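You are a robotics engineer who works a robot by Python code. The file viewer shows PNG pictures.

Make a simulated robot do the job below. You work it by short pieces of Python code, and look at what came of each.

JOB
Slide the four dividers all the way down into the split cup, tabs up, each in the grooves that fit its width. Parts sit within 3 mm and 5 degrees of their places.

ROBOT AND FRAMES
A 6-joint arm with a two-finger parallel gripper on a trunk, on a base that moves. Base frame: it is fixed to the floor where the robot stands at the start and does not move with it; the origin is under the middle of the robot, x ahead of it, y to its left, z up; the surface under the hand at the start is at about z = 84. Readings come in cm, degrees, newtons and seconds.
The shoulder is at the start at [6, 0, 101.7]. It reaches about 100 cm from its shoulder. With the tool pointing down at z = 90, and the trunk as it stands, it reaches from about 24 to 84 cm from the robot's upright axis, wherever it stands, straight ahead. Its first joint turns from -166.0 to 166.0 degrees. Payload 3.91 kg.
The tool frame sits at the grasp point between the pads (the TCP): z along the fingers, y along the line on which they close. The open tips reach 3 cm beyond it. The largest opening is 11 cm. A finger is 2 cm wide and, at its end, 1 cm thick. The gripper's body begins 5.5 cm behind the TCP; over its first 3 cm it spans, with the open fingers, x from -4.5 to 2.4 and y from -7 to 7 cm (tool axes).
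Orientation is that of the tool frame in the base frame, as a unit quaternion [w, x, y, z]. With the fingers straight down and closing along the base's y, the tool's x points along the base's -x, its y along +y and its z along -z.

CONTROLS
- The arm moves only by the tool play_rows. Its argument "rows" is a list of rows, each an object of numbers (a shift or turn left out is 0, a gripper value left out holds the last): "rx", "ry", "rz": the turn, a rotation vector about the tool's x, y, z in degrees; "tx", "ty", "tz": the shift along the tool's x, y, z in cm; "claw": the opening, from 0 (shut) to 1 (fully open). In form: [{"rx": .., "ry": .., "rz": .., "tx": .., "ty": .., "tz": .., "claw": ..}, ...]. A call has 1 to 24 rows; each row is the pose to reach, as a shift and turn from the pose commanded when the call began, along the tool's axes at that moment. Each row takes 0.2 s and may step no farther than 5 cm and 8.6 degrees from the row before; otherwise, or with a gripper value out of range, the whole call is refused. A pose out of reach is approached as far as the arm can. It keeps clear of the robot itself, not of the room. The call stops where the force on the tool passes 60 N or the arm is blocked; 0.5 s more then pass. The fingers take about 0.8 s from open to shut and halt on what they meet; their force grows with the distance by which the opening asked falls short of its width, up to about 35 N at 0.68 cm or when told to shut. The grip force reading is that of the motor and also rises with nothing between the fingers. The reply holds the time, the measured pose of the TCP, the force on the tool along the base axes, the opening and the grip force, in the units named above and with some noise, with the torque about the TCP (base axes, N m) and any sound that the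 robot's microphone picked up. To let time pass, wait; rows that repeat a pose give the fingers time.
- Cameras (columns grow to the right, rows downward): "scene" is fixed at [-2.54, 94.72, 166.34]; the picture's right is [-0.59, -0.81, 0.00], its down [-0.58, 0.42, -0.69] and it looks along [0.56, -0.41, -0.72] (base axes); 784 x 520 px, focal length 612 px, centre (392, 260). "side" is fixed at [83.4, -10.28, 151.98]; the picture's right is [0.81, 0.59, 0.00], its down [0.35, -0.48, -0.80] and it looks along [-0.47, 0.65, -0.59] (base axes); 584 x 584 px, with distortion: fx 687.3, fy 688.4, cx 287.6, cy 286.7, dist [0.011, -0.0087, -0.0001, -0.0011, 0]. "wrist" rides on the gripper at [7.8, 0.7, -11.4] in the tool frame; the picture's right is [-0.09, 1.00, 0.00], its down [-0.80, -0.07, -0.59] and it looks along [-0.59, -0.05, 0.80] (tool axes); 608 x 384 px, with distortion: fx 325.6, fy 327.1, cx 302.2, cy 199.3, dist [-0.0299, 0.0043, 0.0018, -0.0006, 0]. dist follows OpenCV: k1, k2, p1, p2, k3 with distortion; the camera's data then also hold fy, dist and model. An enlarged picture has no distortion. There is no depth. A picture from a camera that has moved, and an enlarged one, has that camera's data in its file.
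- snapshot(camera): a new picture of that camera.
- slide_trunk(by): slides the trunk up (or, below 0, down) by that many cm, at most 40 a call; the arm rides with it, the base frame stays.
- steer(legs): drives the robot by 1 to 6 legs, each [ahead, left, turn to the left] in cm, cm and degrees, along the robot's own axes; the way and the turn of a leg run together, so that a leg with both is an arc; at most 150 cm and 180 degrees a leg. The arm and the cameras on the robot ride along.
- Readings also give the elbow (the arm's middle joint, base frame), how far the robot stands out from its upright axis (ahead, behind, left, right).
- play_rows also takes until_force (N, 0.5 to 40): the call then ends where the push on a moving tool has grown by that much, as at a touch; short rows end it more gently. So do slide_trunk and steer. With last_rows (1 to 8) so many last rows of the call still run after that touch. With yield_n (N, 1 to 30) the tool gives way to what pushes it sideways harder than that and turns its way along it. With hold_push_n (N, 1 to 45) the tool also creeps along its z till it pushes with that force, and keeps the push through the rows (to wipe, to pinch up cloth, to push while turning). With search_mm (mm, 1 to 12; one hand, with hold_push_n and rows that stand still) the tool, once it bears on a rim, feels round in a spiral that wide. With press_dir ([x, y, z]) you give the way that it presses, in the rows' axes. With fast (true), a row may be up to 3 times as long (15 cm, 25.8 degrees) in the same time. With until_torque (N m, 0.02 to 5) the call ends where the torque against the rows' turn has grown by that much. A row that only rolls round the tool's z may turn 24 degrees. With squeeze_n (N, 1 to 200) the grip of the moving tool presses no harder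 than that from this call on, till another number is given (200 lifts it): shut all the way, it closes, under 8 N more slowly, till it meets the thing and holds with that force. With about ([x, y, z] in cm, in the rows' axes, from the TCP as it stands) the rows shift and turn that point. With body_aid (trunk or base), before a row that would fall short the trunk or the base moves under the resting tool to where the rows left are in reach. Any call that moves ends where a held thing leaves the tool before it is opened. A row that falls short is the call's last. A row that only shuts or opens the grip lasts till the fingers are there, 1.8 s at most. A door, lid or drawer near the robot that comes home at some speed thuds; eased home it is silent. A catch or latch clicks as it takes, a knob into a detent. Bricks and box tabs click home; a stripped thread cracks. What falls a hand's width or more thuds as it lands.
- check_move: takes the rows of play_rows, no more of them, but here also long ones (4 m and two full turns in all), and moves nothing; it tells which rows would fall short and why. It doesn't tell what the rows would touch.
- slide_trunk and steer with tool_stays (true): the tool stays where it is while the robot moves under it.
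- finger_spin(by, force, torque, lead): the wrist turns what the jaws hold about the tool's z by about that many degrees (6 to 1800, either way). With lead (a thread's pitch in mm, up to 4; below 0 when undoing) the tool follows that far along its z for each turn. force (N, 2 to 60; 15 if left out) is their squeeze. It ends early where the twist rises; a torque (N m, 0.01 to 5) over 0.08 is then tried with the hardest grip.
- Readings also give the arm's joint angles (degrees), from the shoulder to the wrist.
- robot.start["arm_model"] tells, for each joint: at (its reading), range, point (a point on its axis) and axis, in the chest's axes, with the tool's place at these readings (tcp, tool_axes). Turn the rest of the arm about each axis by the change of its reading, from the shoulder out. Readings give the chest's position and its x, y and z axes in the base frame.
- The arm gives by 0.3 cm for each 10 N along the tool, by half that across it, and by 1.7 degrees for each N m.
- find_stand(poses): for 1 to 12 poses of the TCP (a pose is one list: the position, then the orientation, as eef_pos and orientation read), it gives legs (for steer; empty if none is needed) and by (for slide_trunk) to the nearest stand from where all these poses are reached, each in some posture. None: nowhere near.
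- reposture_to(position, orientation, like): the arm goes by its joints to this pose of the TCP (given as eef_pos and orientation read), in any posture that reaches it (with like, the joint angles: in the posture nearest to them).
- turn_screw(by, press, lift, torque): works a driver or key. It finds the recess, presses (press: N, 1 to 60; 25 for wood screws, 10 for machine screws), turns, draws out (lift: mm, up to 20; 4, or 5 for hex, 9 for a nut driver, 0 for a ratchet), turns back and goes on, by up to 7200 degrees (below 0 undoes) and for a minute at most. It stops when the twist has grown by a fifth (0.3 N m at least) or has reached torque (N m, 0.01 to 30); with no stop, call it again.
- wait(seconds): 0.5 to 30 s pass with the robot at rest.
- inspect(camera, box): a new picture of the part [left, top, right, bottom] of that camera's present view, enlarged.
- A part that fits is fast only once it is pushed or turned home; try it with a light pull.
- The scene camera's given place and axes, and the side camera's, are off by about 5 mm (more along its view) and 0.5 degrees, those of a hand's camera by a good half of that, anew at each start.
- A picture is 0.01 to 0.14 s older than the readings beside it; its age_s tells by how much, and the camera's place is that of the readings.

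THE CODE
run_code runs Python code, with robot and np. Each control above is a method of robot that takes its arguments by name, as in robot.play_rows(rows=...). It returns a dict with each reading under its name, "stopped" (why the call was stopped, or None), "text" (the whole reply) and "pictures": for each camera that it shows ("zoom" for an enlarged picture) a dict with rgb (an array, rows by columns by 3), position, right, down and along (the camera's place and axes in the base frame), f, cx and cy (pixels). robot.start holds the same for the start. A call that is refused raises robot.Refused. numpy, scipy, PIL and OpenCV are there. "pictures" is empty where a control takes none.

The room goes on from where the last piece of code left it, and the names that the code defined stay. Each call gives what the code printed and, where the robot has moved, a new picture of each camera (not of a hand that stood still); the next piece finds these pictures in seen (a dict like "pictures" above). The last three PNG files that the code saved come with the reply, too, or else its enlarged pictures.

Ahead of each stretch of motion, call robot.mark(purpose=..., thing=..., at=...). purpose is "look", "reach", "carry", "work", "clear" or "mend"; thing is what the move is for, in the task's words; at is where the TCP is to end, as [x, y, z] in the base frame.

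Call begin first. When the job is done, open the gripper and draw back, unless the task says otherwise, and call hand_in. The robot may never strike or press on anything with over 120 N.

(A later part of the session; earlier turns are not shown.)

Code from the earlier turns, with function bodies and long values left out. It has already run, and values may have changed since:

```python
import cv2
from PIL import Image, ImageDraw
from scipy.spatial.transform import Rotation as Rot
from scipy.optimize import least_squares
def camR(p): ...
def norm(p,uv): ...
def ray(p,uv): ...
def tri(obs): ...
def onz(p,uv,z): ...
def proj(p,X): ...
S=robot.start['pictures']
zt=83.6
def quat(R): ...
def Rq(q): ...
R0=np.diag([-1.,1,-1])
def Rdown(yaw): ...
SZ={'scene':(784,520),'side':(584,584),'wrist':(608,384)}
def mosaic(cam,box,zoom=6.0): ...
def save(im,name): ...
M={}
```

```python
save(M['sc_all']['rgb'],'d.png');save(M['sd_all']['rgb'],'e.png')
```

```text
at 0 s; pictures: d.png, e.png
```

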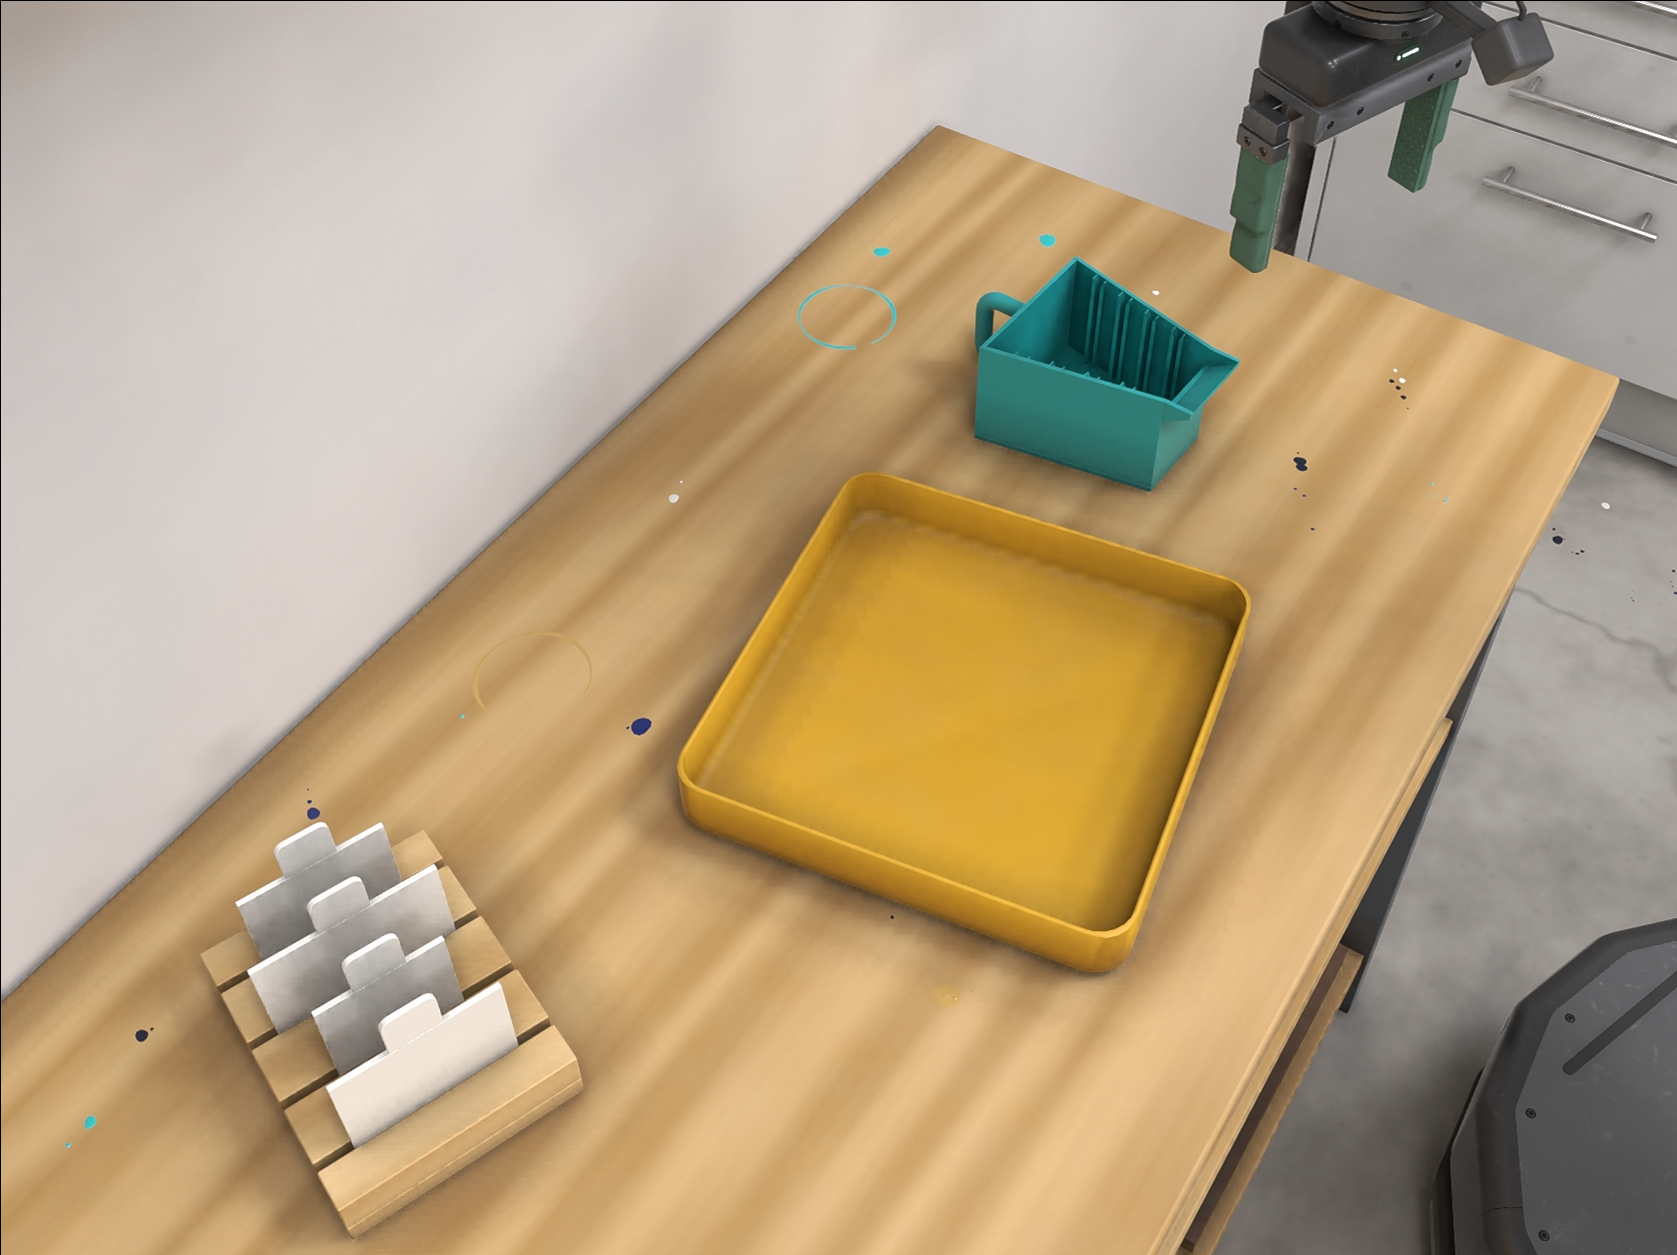

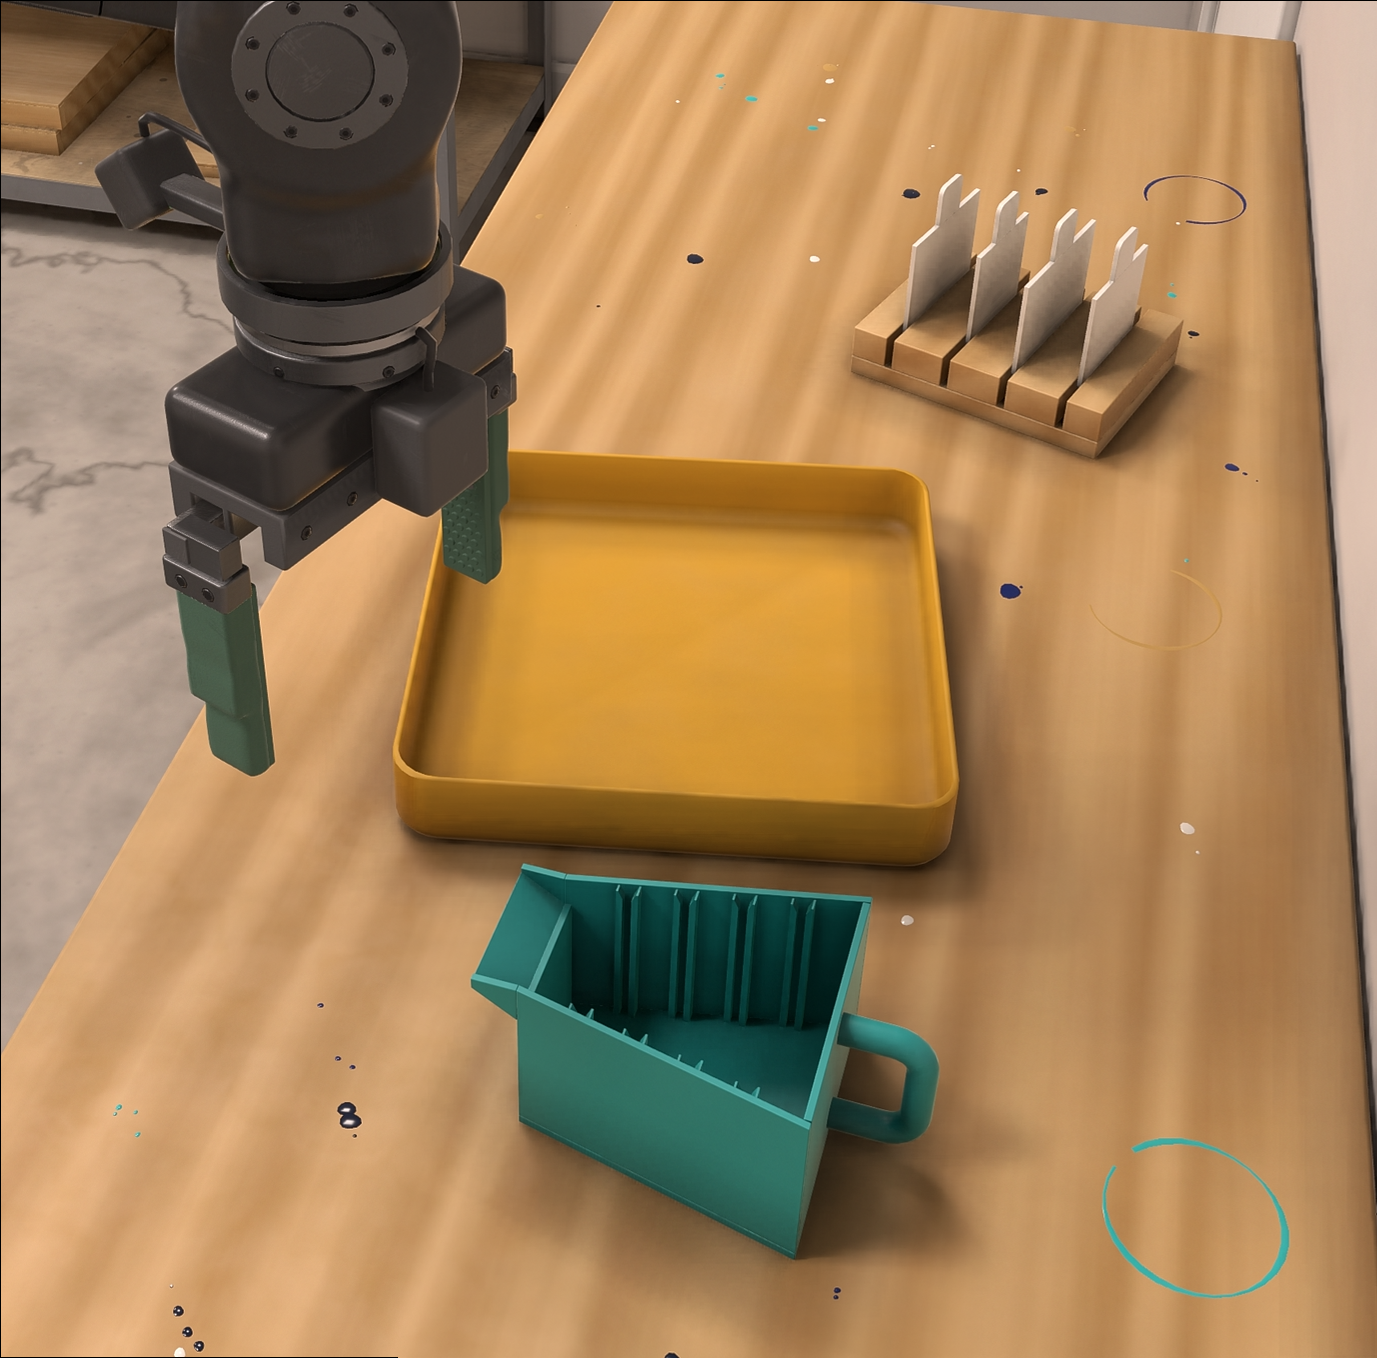

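```python
from scipy import ndimage as ndi
def spot(p,uv,rad=16,minc=28):
    im=p['rgb'].astype(np.float32);u,v=int(round(uv[0])),int(round(uv[1]))
    if u-rad<2 or v-rad<2 or u+rad>=im.shape[1]-2 or v+rad>=im.shape[0]-2:
        rad=min(u-2,v-2,im.shape[1]-3-u,im.shape[0]-3-v)
        if rad<7: return None
    a=im[v-rad:v+rad+1,u-rad:u+rad+1]
    bg=np.median(np.r_[a[0],a[-1],a[:,0],a[:,-1]],0);d=np.linalg.norm(a-bg,axis=2)
    c=max(3,rad//4);pk=np.percentile(d[rad-c:rad+c+1,rad-c:rad+c+1],97)
    if pk<minc: return None
    m=ndi.binary_fill_holes(ndi.binary_closing(d>pk*0.45));lab,n=ndi.label(m)
    if n==0: return None
    cs=np.array(ndi.center_of_mass(m,lab,range(1,n+1)));i=np.argmin(np.linalg.norm(cs-rad,axis=1));mm=lab==i+1
    if mm[1].any() or mm[-2].any() or mm[:,1].any() or mm[:,-2].any(): return None
    w=np.where(ndi.binary_erosion(mm),1,np.clip(d/np.percentile(d[mm],70),0,1))*ndi.binary_dilation(mm)
    cy,cx=ndi.center_of_mass(w);return np.array([u-rad+cx,v-rad+cy])
sp={'A':[(673,498),(1187,828),(1327,498)],'B':[(681,482),(1197,852),(1300,514)],'C':[(641,726),(1010,591),None],'D':[(462,717),(1186,561),None],
'E':[(313,813),(1231,467),None],'E2':[(309,801),(1245,473),None],'F':[(141,1035),(1193,333),None],'G':[(90,1122),(1171,295),None],'G2':[(68,1145),(1172,285),None],
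'H':[(1312,529),(320,1005),(741,38)],'I':[(1304,495),(338,1058),(708,107)],'J':[(1295,489),(352,1067),(710,127)],'K':[(1298,453),(355,1136),(661,186)],
'L':[(1403,397),(178,1310),(448,197)],'M':[(1398,388),(187,1332),(445,217)],'N':[(1391,381),(199,1346),(447,234)],'O':[(1402,380),None,(431,227)],'P':[(1395,370),None,(430,249)],
'Q':[(1155,292),None,(652,506)],'R':[(1432,484),(137,1134),(507,13)],'S':[None,(907,920),None]}
OBS=[]
for k,v in sp.items():
    for vw,uv in zip(('sc_all','sd_all','w0all'),v):
        if uv is None: continue
        c=spot(M[vw],uv)
        if c is None or np.linalg.norm(c-uv)>2: print('miss',k,vw,c);continue
        OBS.append((vw,'sp'+k,c,0.4))
# pose noise
A=[]
for i in range(12):
    r=robot.snapshot(camera='wrist');p=r['pictures']['wrist'];A.append(np.r_[p['position'],p['along'],p['right']])
print(np.array(A).mean(0),np.array(A).std(0));print(r['text'],r.keys())
M['w0g']=mosaic('wrist',[30,110,580,310],4)
M['sd_g0']=mosaic('side',[140,230,290,400]);M['sc_g0']=mosaic('scene',[500,90,630,200])
save(M['w0g']['rgb'],'a.png');save(M['sd_g0']['rgb'],'b.png');save(M['sc_g0']['rgb'],'c.png')
```

```text
[ 39.32   29.56  119.52    0.592  -0.052  -0.804   0.086   0.996  -0.001] [0. 0. 0. 0. 0. 0. 0. 0. 0.]
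taken dict_keys(['stopped', 'text', 'taken', 'pictures'])
at 0 s; pictures: b.png, c.png
```

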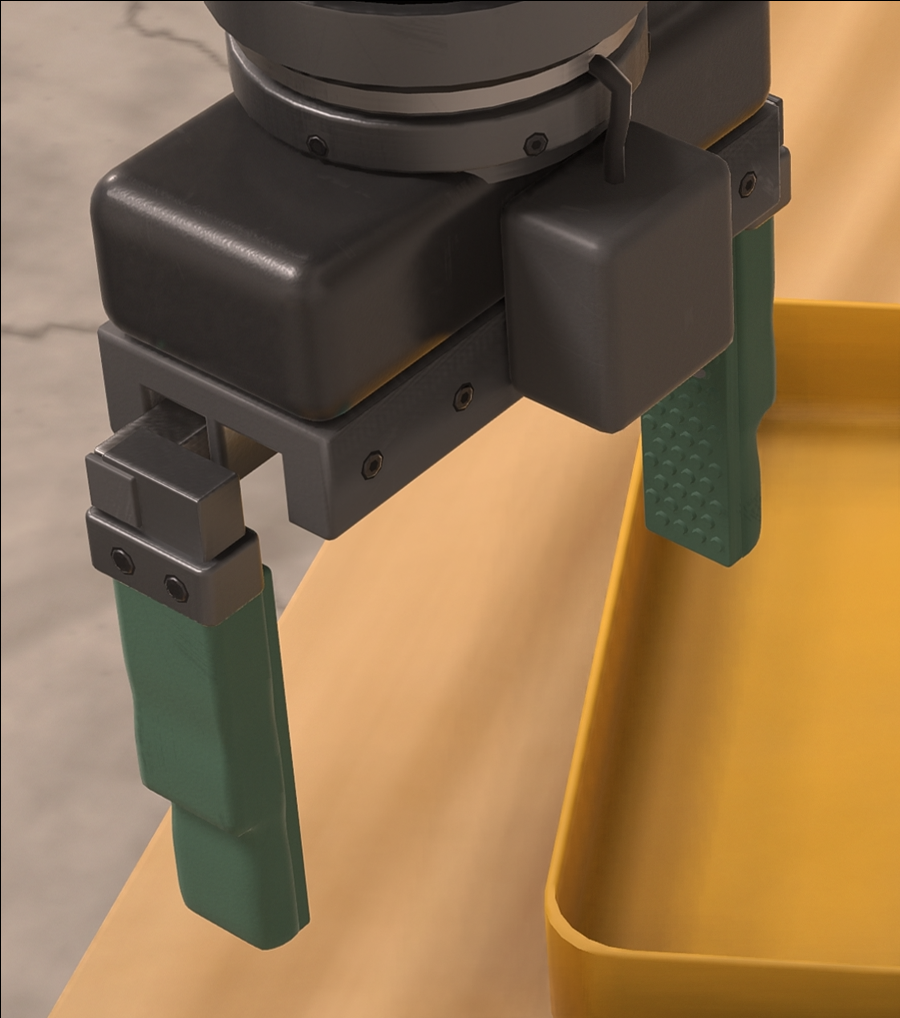

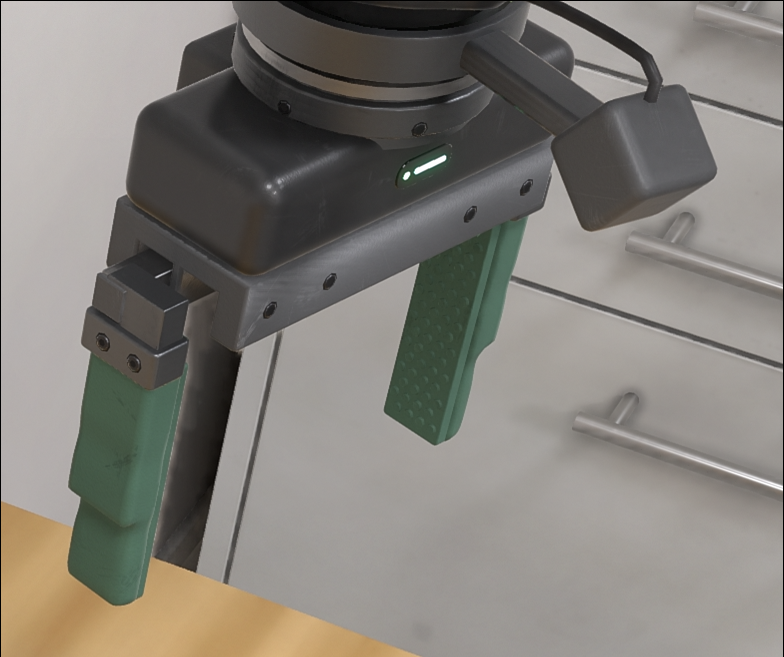

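View /workdir/runs/start0/a.png

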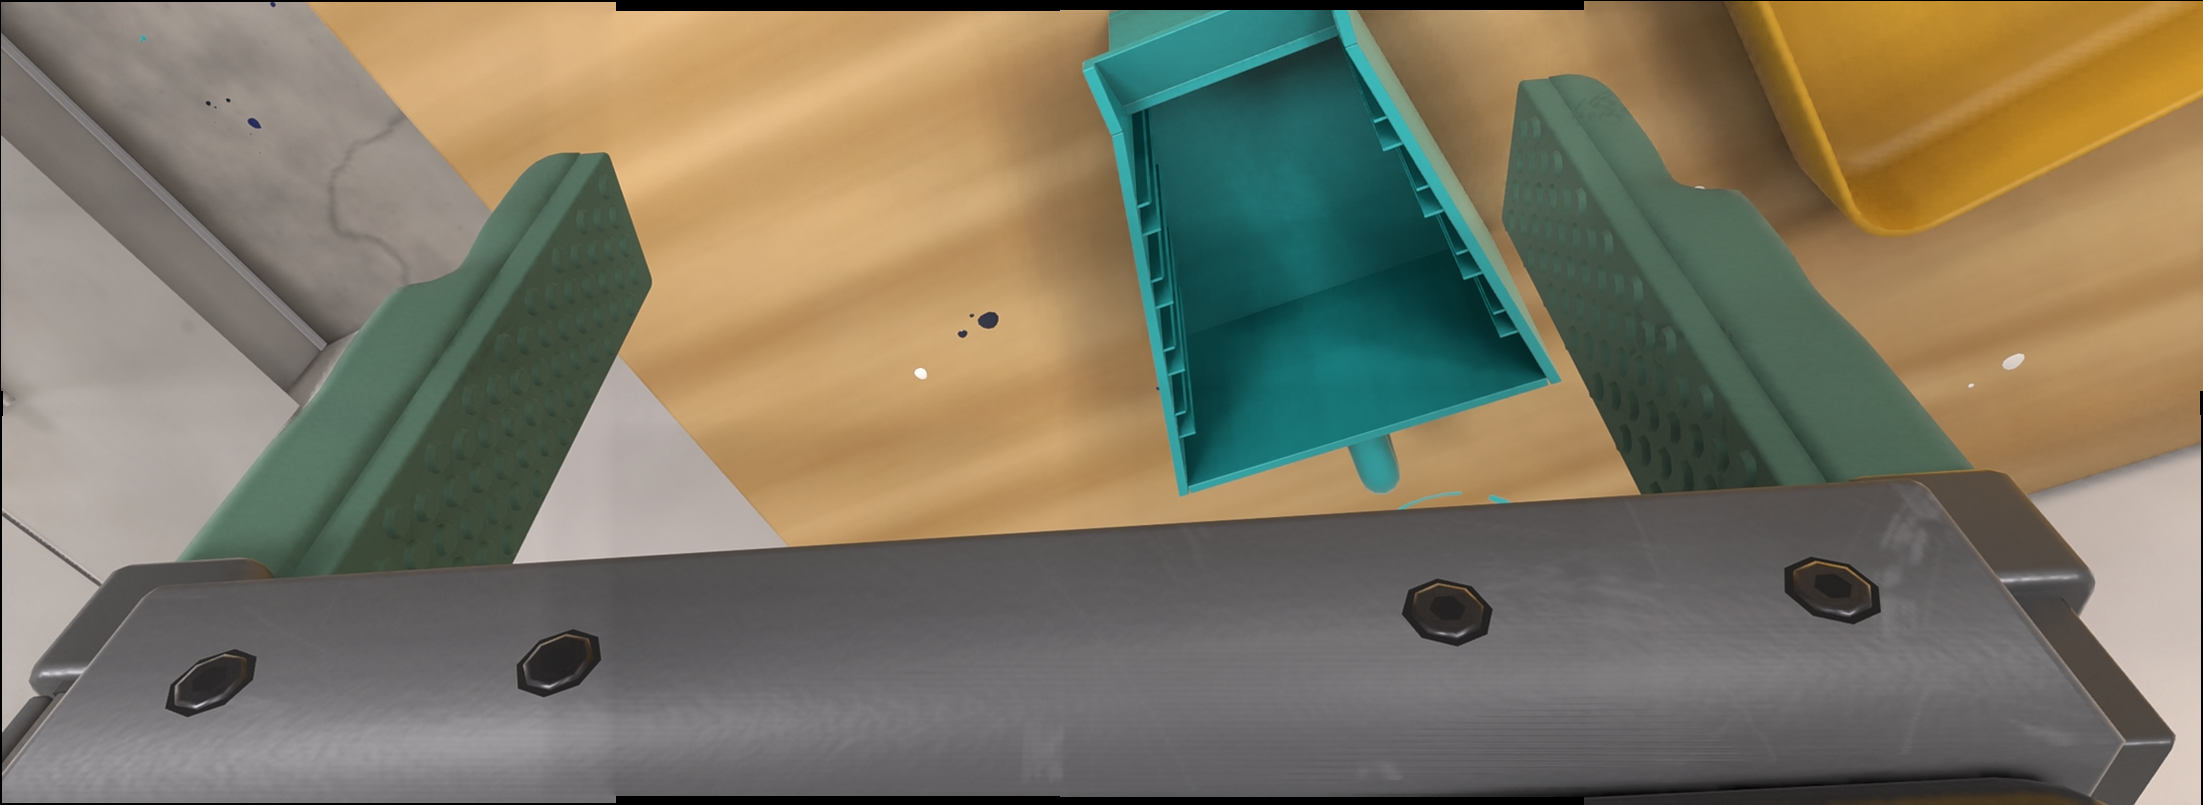

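```python
print(M['w0g']['rgb'].shape)
def T4(R,t):
    T=np.eye(4);T[:3,:3]=R;T[:3,3]=t;return T
def dT(x): return T4(cv2.Rodrigues(np.radians(np.array(x[3:6],float)))[0],x[:3])
def camT(p): return T4(camR(p),np.array(p['position'],float))
def toolT(r): return T4(Rq(r['orientation']),np.array(r['eef_pos'],float))
HE=np.linalg.inv(toolT(robot.start))@camT(S['wrist']);print(HE)
SHOT={0:camT(S['wrist'])@np.linalg.inv(HE)}
for k in M: M[k]['shot']=0
CT0={'scene':camT(S['scene']),'side':camT(S['side'])}
# parameters: name -> [value, prior mean, prior sd]
PAR={}
def addp(n,v,sd=None): 
    v=np.array(v,float);PAR[n]=[v.copy(),v.copy(),np.array(sd if sd is not None else [50.]*len(v),float)]
addp('scene',[0]*6,[.4,.4,.7,.4,.4,.4]);addp('side',[0]*6,[.4,.4,.7,.4,.4,.4]);addp('wrist',[0]*6,[.25,.25,.4,.25,.25,.25])
addp('shot0',[0]*6,[.03]*3+[.1]*3);addp('zt',[83.6]);addp('grip',[2.1,5.2,2.8,-6.4,1.0,3.0,5.5],[1,1,1,1,.1,.1,.05])
addp('cup',[52.1,31.85,17.8]);addp('cupd',[11.5,3.0,5.5,7.9,1.9,3.0])
for i,(x,y,w) in enumerate([(39.62,88.75,8.23),(43.19,88.82,6.34),(46.79,88.89,9.18),(50.36,88.95,7.25)]): addp('d%d'%(i+1),[x,y,0.35,w])
addp('dd',[8.7,0.3])
for k in sp:
    o=[(M[v],uv) for v,n,uv,s in OBS if n=='sp'+k][0];addp('sp'+k,onz(o[0],o[1],83.6)[:2])
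def Rz(a): a=np.radians(a);return np.array([[np.cos(a),-np.sin(a),0],[np.sin(a),np.cos(a),0],[0,0,1]])
def shotT(V,i): return SHOT[i]@dT(V['shot%d'%i])
def viewT(V,p):
    if p['cam']=='wrist': return shotT(V,p['shot'])@HE@dT(V['wrist'])
    return CT0[p['cam']]@dT(V[p['cam']])
def cupT(V,key='cup'): c=V[key];return T4(Rz(c[2]),[c[0],c[1],V['zt'][0]])
def app(T,X): return np.asarray(X)@T[:3,:3].T+T[:3,3]
def point(V,n,p):
    if isinstance(n,str):
        if n.startswith('sp'): return np.r_[V[n],V['zt']]
        return V[n]
    if n[0]=='screw': g=V['grip'];return app(shotT(V,p['shot']),[n[1]*g[0],np.sign(n[2])*g[abs(n[2])],g[3]])
    if n[0]=='tip': g=V['grip'];return app(shotT(V,p['shot']),[n[1]*g[4],n[2]*g[6],g[5]])
    if n[0]=='cup':
        L,a,b,H,sl,sw=V['cupd'][:6];u,w={'s':(0,a),'h':(L,b),'t':(-sl,sw)}[n[1]]
        return app(cupT(V,p.get('cupkey','cup')),[u,n[2]*w,n[3]*H])
    if n[0]=='div':
        d=V['d%d'%n[1]];return Rz(d[2])@np.array([n[2]*V['dd'][1]/2,n[3]*d[3]/2,0])+[d[0],d[1],V['zt'][0]+V['dd'][0]]
def pj(T,p,X):
    c=(np.atleast_2d(X)-T[:3,3])@T[:3,:3];return c[:,:2]/c[:,2:]*p['f']+[p['cx'],p['cy']]
def add(vw,d,s): 
    for n,uv in d.items(): OBS.append((vw,n,np.array(uv,float),s))
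add('w0g',{('screw',1,-1):(208,679),('screw',1,-2):(557,659),('screw',1,2):(1447,608),('screw',1,1):(1833,586),('tip',1,-1):(608,152),('tip',-1,-1):(653,283),('tip',1,1):(1519,80),('tip',-1,1):(1502,221)},2)
add('sc_g0',{('screw',1,1):(270,310),('screw',1,2):(330,281),('screw',1,-2):(471,214),('screw',1,-1):(527,187),('tip',-1,-1):(383,411),('tip',1,-1):(437,446),('tip',1,1):(143,597)},1.2)
add('sd_g0',{('screw',-1,-1):(373,465),('screw',-1,-2):(464,397),('screw',-1,1):(749,184),('tip',-1,1):(728,569),('tip',1,1):(645,527),('tip',-1,-1):(311,922)},1.2)
add('w0',{('cup','h',-1,1):(480,915),('cup','h',1,1):(1056,740),('cup','s',-1,1):(377,370),('cup','s',1,1):(746,231),('cup','s',-1,0):(372,185),('cup','s',1,0):(679,63)},1.5)
add('sc_cup',{('cup','h',-1,1):(448,393),('cup','h',1,1):(255,575),('cup','s',-1,1):(723,577),('cup','s',1,1):(624,684),('cup','h',1,0):(245,755),('cup','s',1,0):(597,864),('cup','s',-1,0):(692,757)},1.5)
add('sd_cup',{('cup','h',-1,1):(716,610),('cup','h',1,1):(841,149),('cup','s',-1,1):(135,334),('cup','s',1,1):(234,102),('cup','h',-1,0):(688,869),('cup','s',-1,0):(140,593)},1.5)
add('sc_rack',{('div',1,-1,1):(537,777),('div',1,1,1):(532,768),('div',1,-1,-1):(882,568),('div',1,1,-1):(877,560),
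('div',2,-1,1):(507,628),('div',2,1,1):(503,620),('div',2,-1,-1):(769,474),('div',2,1,-1):(764,466),
('div',3,-1,1):(379,545),('div',3,1,1):(375,537),('div',3,-1,-1):(753,331),('div',3,1,-1):(748,324),
('div',4,-1,1):(355,408),('div',4,1,1):(351,401),('div',4,-1,-1):(647,247),('div',4,1,-1):(642,240)},1.2)
add('sd_rack',{('div',1,1,-1):(245,224),('div',1,-1,-1):(237,221),('div',1,1,1):(372,109),('div',2,1,-1):(374,247),('div',2,-1,-1):(365,244),('div',2,1,1):(469,156),
('div',3,1,-1):(468,306),('div',3,-1,-1):(459,303),('div',3,1,1):(602,171),('div',4,1,-1):(603,330),('div',4,-1,-1):(594,327),('div',4,1,1):(706,220)},1.2)
EXTRA=[]
def Vnow(): return {k:v[0] for k,v in PAR.items()}
def solve(free=None,show=True,obs=None,extra=None):
    names=list(PAR) if free is None else free
    obs=OBS if obs is None else obs;extra=EXTRA if extra is None else extra
    ix=np.cumsum([0]+[len(PAR[n][0]) for n in names]);V0=Vnow()
    def un(x):
        V=dict(V0);V.update({n:x[ix[i]:ix[i+1]] for i,n in enumerate(names)});return V
    def res(x):
        V=un(x);Ts={};out=[]
        def gT(vw):
            if vw not in Ts: Ts[vw]=viewT(V,M[vw])
            return Ts[vw]
        for vw,n,uv,s in obs: out.append((pj(gT(vw),M[vw],point(V,n,M[vw]))[0]-uv)/s)
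        for fn in extra: out.append(fn(V,gT))
        for n in names: out.append((V[n]-PAR[n][1])/PAR[n][2])
        return np.concatenate(out)
    r=least_squares(res,np.concatenate([PAR[n][0] for n in names]),loss='soft_l1',f_scale=2.0,x_scale='jac',max_nfev=25)
    V=un(r.x);sd=un(np.sqrt(np.diag(np.linalg.inv(r.jac.T@r.jac))))
    for n in names: PAR[n][0]=V[n].copy()
    if show:
        print('rms',np.sqrt(np.mean(r.fun**2)),len(r.fun))
        for n in names:
            if not n.startswith('sp'): print(n,V[n],'+-',sd[n])
        for i,(vw,n,uv,s) in enumerate(obs):
            e=r.fun[2*i:2*i+2]
            if np.linalg.norm(e)>2.5: print('  big',vw,n,e*s)
solve()
```

```text
(805, 2203, 3)
[[ -0.086  -0.803  -0.59    7.827]
 [  0.996  -0.07   -0.051   0.667]
 [ -0.001  -0.592   0.806 -11.337]
 [  0.      0.      0.      1.   ]]
rms 0.34999726108672446 339
scene [-0.175 -0.052  0.123  0.302 -0.02  -0.11 ] +- [0.188 0.144 0.469 0.064 0.081 0.076]
side [ 0.197 -0.119  0.347  0.101  0.104 -0.049] +- [0.116 0.092 0.33  0.034 0.09  0.067]
wrist [ 0.329 -0.046  0.2   -0.308 -0.003 -0.081] +- [0.013 0.057 0.101 0.071 0.059 0.057]
shot0 [ 0.001 -0.002  0.    -0.034  0.08  -0.002] +- [0.03  0.03  0.03  0.052 0.063 0.09 ]
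zt [84.191] +- [0.151]
grip [ 2.322  4.562  2.5   -6.35   0.97   2.988  5.531] +- [0.019 0.024 0.015 0.099 0.011 0.093 0.027]
cup [52.279 32.072 17.802] +- [0.043 0.041 0.124]
cupd [11.466  2.983  5.499  7.697  1.9    3.   ] +- [ 0.057  0.018  0.029  0.041 50.    50.   ]
d1 [39.929 88.702  0.618  8.211] +- [0.12  0.285 0.202 0.046]
d2 [43.497 88.746  0.807  6.339] +- [0.116 0.286 0.255 0.039]
d3 [47.051 88.802  0.851  9.199] +- [0.114 0.287 0.193 0.051]
d4 [50.627 88.857  0.784  7.288] +- [0.114 0.288 0.235 0.043]
dd [8.455 0.25 ] +- [0.044 0.013]
at 0 s; pictures: none, as the robot has not moved
```

```python
def cp(vw):
    p=dict(M[vw]);T=viewT(Vnow(),p);p.update(position=T[:3,3],right=T[:3,0],down=T[:3,1],along=T[:3,2]);return p
def onplane(p,uv,T,axis,val):
    o,d=ray(p,uv);Ti=np.linalg.inv(T);o=app(Ti,o);d=Ti[:3,:3]@d;return o+d*(val-o[axis])/d[axis]
def crop(vw,box,s=4,gam=1.0):
    im=M[vw]['rgb'][box[1]:box[3],box[0]:box[2]];im=(255*(im/255.)**gam).astype(np.uint8)
    return cv2.resize(im,None,fx=s,fy=s,interpolation=cv2.INTER_CUBIC)
def rectify(vw,T,axis,val,r0,r1,ppc=80,gam=0.7):
    ax=[a for a in range(3) if a!=axis]
    a,b=np.meshgrid(np.arange(r0[0],r0[1],1/ppc),np.arange(r1[1],r1[0],-1/ppc))
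    X=np.zeros(a.shape+(3,));X[...,ax[0]]=a;X[...,ax[1]]=b;X[...,axis]=val
    uv=proj(cp(vw),app(T,X.reshape(-1,3))).reshape(a.shape+(2,)).astype(np.float32)
    return (255*(cv2.remap(M[vw]['rgb'],uv[...,0],uv[...,1],cv2.INTER_CUBIC)/255.)**gam).astype(np.uint8)
V=Vnow();TC=cupT(V)
def divT(V,i): d=V['d%d'%i];return T4(Rz(d[2]),[d[0],d[1],V['zt'][0]])
T1=divT(V,1)
for n,uv in dict(tabL=(659,702),tabR=(766,636),tabtop=(700,610),slot=(590,890)).items(): print(n,onplane(cp('sc_rack'),uv,T1,0,-0.125))
print('rack', [app(np.linalg.inv(T1),tri([(cp('sc_rack'),a),(cp('sd_rack'),b)])[0]) for a,b in [((1033,710),(121,383)),((1042,752),(117,438)),((1047,773),(114,470)),((726,255),(614,557))]])
TT=shotT(V,0)
for uv in [(1570,75),(1610,92),(1670,178),(1700,188),(1740,193),(1820,295),(1970,467)]: print('finger',onplane(cp('w0g'),uv,TT,0,0.95))
save(crop('sd_cup',(310,105,750,215),3,0.7),'a.png');save(crop('sc_cup',(450,410,700,680),4,0.7),'b.png')
save(rectify('w0',TC,2,7.5,(-2.5,12.5),(-6,6)),'c.png')
```

```text
tabL [-0.125  1.274  8.501]
tabR [-0.125 -1.278  8.544]
tabtop [-0.125 -0.174 10.928]
slot [-0.125  4.096  2.947]
rack [array([-2.334, -5.964,  3.115]), array([-2.345, -5.904,  1.142]), array([-2.325, -5.912,  0.018]), array([13.055, -5.868,  3.039])]
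finger [0.95  6.156 3.044]
finger [0.95  6.452 2.515]
finger [0.95  6.393 0.461]
finger [0.95  6.603 0.218]
finger [0.95  6.936 0.064]
finger [ 0.95   6.892 -1.766]
finger [ 0.95   6.941 -4.062]
at 0 s; pictures: a.png, b.png, c.png
```

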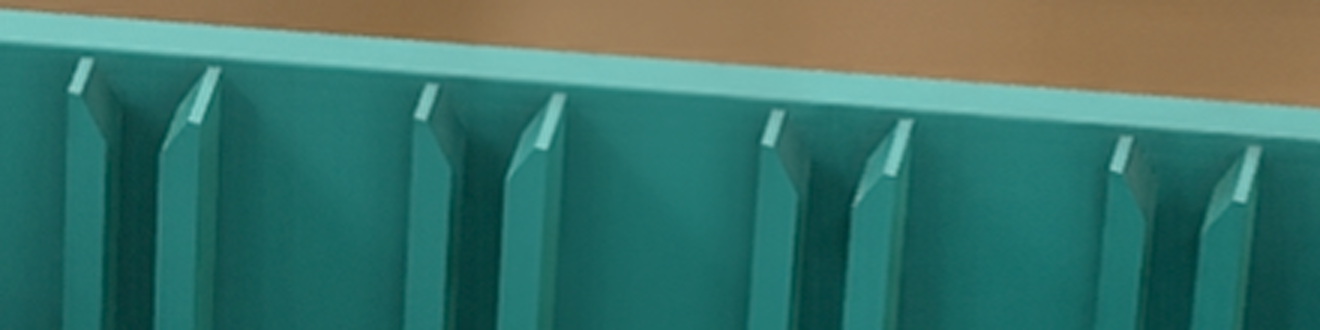

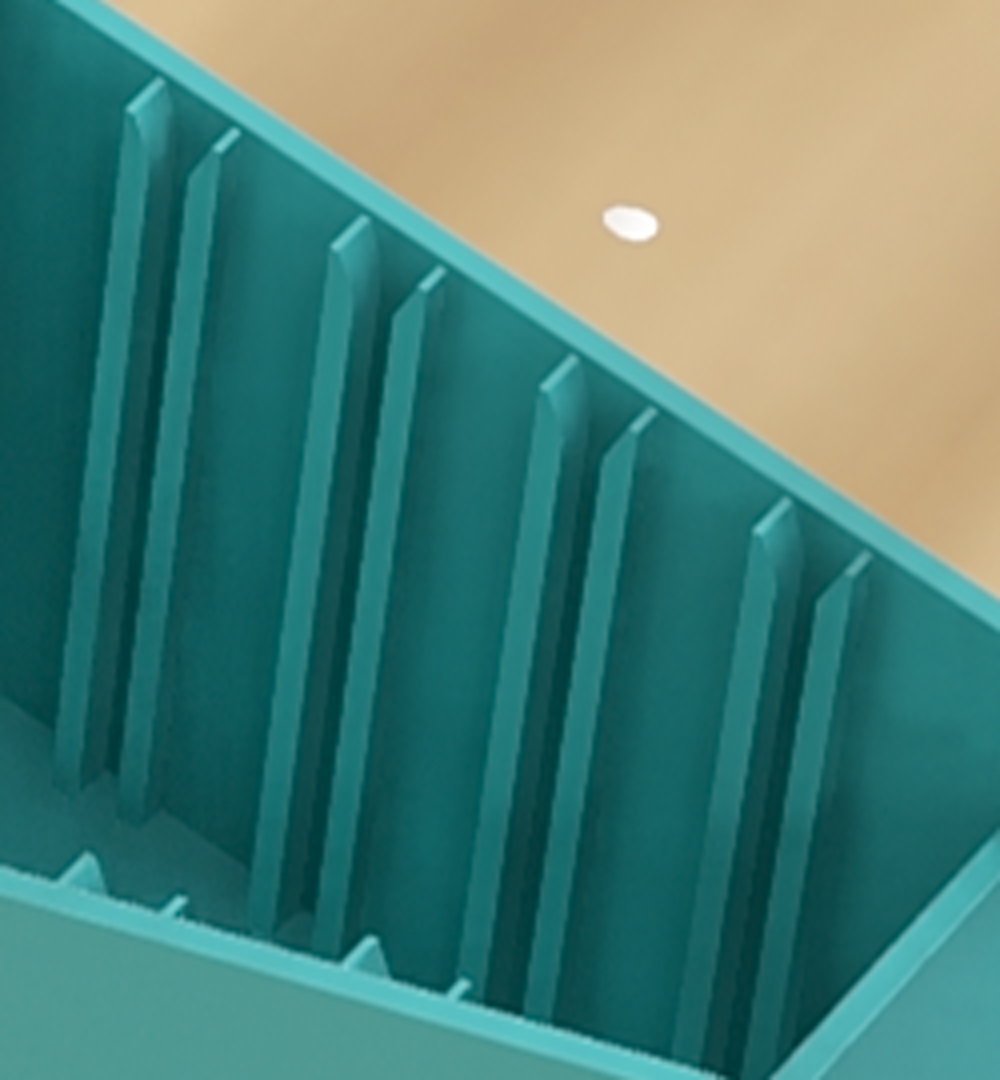

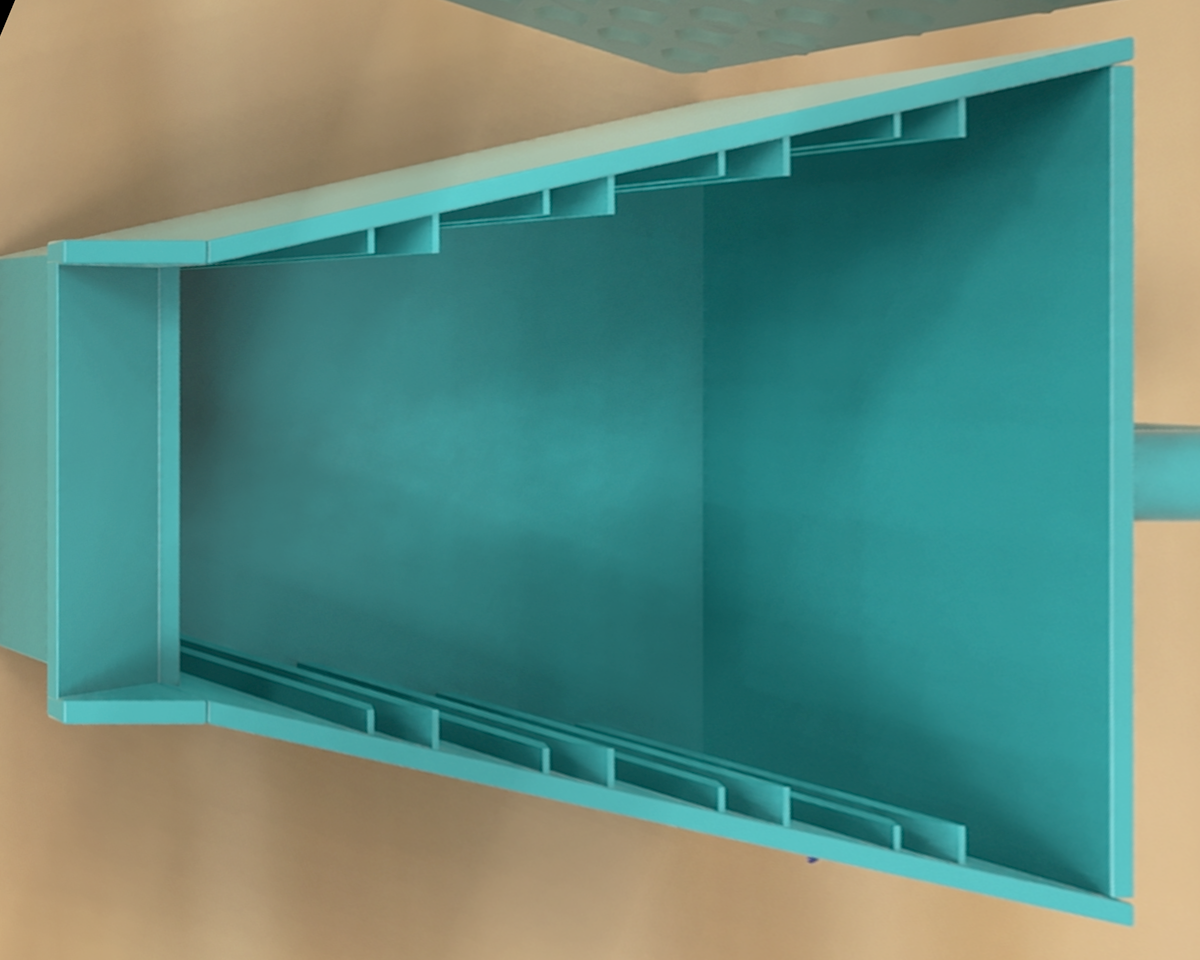

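```python
nn=np.array([0.931,0.365,0])
print('leg foot',onz(cp('sc_all'),(1348,1012),0),onz(cp('sc_all'),(1348,1012),0)@nn)
for z in (10,15,20,25): X=onz(cp('sc_all'),(1362,958),z);print('shelf',X,X@nn)
for z in (70,75,80): X=onz(cp('sc_all'),(1451,722),z);print('drawer',X,X@nn)
for z in (65,70,75,80): X=onz(S['scene'],(706,355),z);print('trunk',X,X@nn)
print('shelving feet',onz(S['side'],(12,195),0))
robot.inspect(camera='side',box=[0,150,300,584]);
```

```text
leg foot [41.671  5.172  0.   ] 40.68302140953906
shelf [42.181  5.414 10.   ] 41.24702154217728
shelf [40.757  8.273 15.   ] 40.964672687359354
shelf [39.333 11.133 20.   ] 40.68232383254144
shelf [37.909 13.992 25.   ] 40.39997497772352
drawer [33.697 22.509 70.   ] 39.587198934042995
drawer [31.825 26.262 75.   ] 39.21509981981166
drawer [29.954 30.015 80.   ] 38.84300070558032
trunk [18.388  2.288 65.   ] 17.954429093590324
trunk [17.355  6.849 70.   ] 18.65768698319017
trunk [16.323 11.409 75.   ] 19.360944872790018
trunk [15.29 15.97 80.  ] 20.06420276238986
shelving feet [-179.378  139.733    0.   ]
at 0 s; pictures: 092_zoom.png
```

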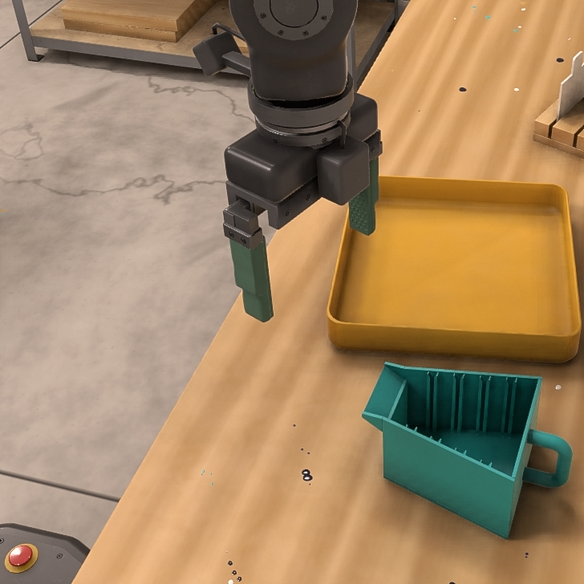

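```python
robot.mark(purpose='reach',thing='dividers in the rack',at=[32.2,76.9,108.2])
last=robot.steer(legs=[[-15,48,0]]);print(last['text'])
```

```text
time_s: 3.2
eef_pos: [32.32, 76.29, 108.2]
orientation: [-0.001, 0.002, 1.0, -0.001]
force: [-0.3, -0.1, 0.5]
wrist_torque: [0.01, -0.02, -0.01]
opening: 11.0
gripper_force: 0.1
joint angles: [-42.4, 28.2, 0.0, 75.2, 0.0, 76.7, 42.4]
elbow: [2.88, 58.56, 141.89]
trunk travel left (down, up): [-43.2, 10.8]
robot x, y, heading: [-14.56, 47.79, -0.2]
stands out: [52.3, 28.0, 38.9, 28.0]
chest position: [-14.88, 47.79, 101.7]
chest axes: [[1.0, -0.0029, -0.0007], [0.0029, 1.0, -0.0011], [0.0007, 0.0011, 1.0]]
at 3 s; pictures: scene, wrist, side
```

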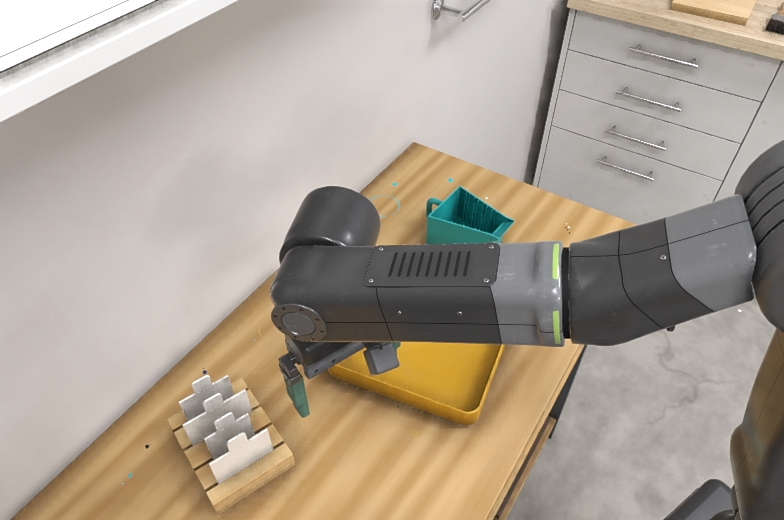

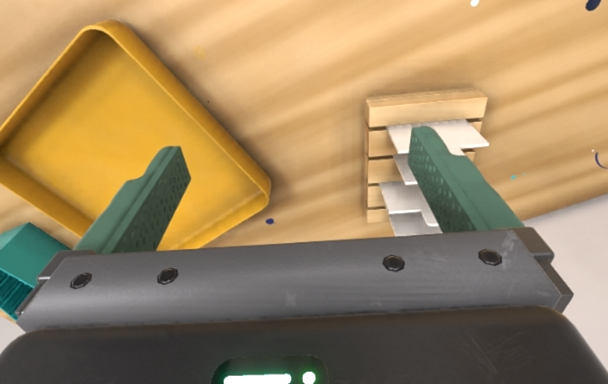

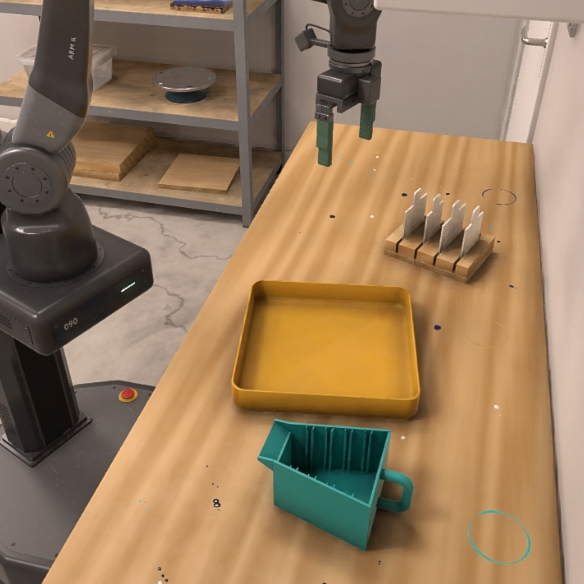

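```python
READ={0:robot.start}
def newshot(r,sd=(.25,.25,.25,.25,.25,.25),zoom=3):
    i=max(SHOT)+1;m=mosaic('wrist',[0,0,608,256],zoom);m['shot']=i;M['w%dall'%i]=m
    SHOT[i]=camT(m)@np.linalg.inv(HE);READ[i]=r;addp('shot%d'%i,[0]*6,sd)
    D=np.linalg.inv(toolT(r))@SHOT[i];print('shot',i,'cam vs reading',D[:3,3],np.degrees(Rot.from_matrix(D[:3,:3]).as_rotvec()))
    return i
def fixedview(name,cam,i,pts,margin=8):
    V=Vnow();T=CT0[cam]@dT(V[cam]);uv=pj(T,S[cam],pts);W,H=SZ[cam]
    box=[max(0,uv[:,0].min()-margin),max(0,uv[:,1].min()-margin),min(W,uv[:,0].max()+margin),min(H,uv[:,1].max()+margin)]
    m=mosaic(cam,box);m['shot']=i;M[name]=m
def autospots(vw,tol=12,s=0.5,rad=24):
    V=Vnow();p=M[vw];T=viewT(V,p);n=[]
    OBS[:]=[o for o in OBS if not(o[0]==vw and isinstance(o[1],str) and o[1].startswith('sp'))]
    for k in PAR:
        if not k.startswith('sp'): continue
        X=point(V,k,p)
        if (X-T[:3,3])@T[:3,2]<5: continue
        uv=pj(T,p,X)[0]
        if not(10<uv[0]<p['rgb'].shape[1]-10 and 10<uv[1]<p['rgb'].shape[0]-10): continue
        c=spot(p,uv,rad)
        if c is None: c=spot(p,uv,12)
        if c is not None and np.linalg.norm(c-uv)<tol:
            a=p['rgb'][max(0,int(c[1])-rad):int(c[1])+rad,max(0,int(c[0])-rad):int(c[0])+rad].reshape(-1,3);bg=np.median(a,0)
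            if bg[0]>bg[1]+15 and bg[1]>bg[2]+15: OBS.append((vw,k,c,s));n.append((k,np.round(c-uv,1).tolist()))
    print(vw,n)
i=newshot(last)
gp=np.array([[x,y,z] for x in(-3,3) for y in(-7,7) for z in(-8,3)])
fixedview('sd_g1','side',i,app(SHOT[i],gp));fixedview('sc_g1','scene',i,app(SHOT[i],gp))
M['sd_all1']=mosaic('side',[100,130,560,584],3);M['sd_all1']['shot']=1
autospots('sd_all1',3);autospots('w1all',20)
save(M['w1all']['rgb'],'a.png');save(M['sd_g1']['rgb'],'b.png');save(M['sc_g1']['rgb'],'c.png')
```

```text
shot 1 cam vs reading [-0.196  0.188  0.018] [ 0.139 -0.223 -0.045]
sd_all1 [('spA', [0.0, 0.0]), ('spB', [0.0, -0.0]), ('spC', [0.0, 0.1]), ('spD', [0.0, -0.0]), ('spE', [-0.0, 0.1]), ('spE2', [-0.0, -0.1]), ('spF', [-0.2, 0.2]), ('spG', [0.0, 0.1]), ('spG2', [0.1, -0.1]), ('spH', [-0.1, 0.0]), ('spI', [0.0, 0.0]), ('spJ', [-0.0, 0.1]), ('spK', [-0.0, 0.1]), ('spL', [-0.1, -0.1]), ('spM', [0.0, -0.1]), ('spN', [0.0, -0.1]), ('spR', [-0.0, 0.1]), ('spS', [-0.1, -0.0])]
w1all [('spG', [8.5, -0.7])]
at 3 s; pictures: a.png, b.png, c.png
```

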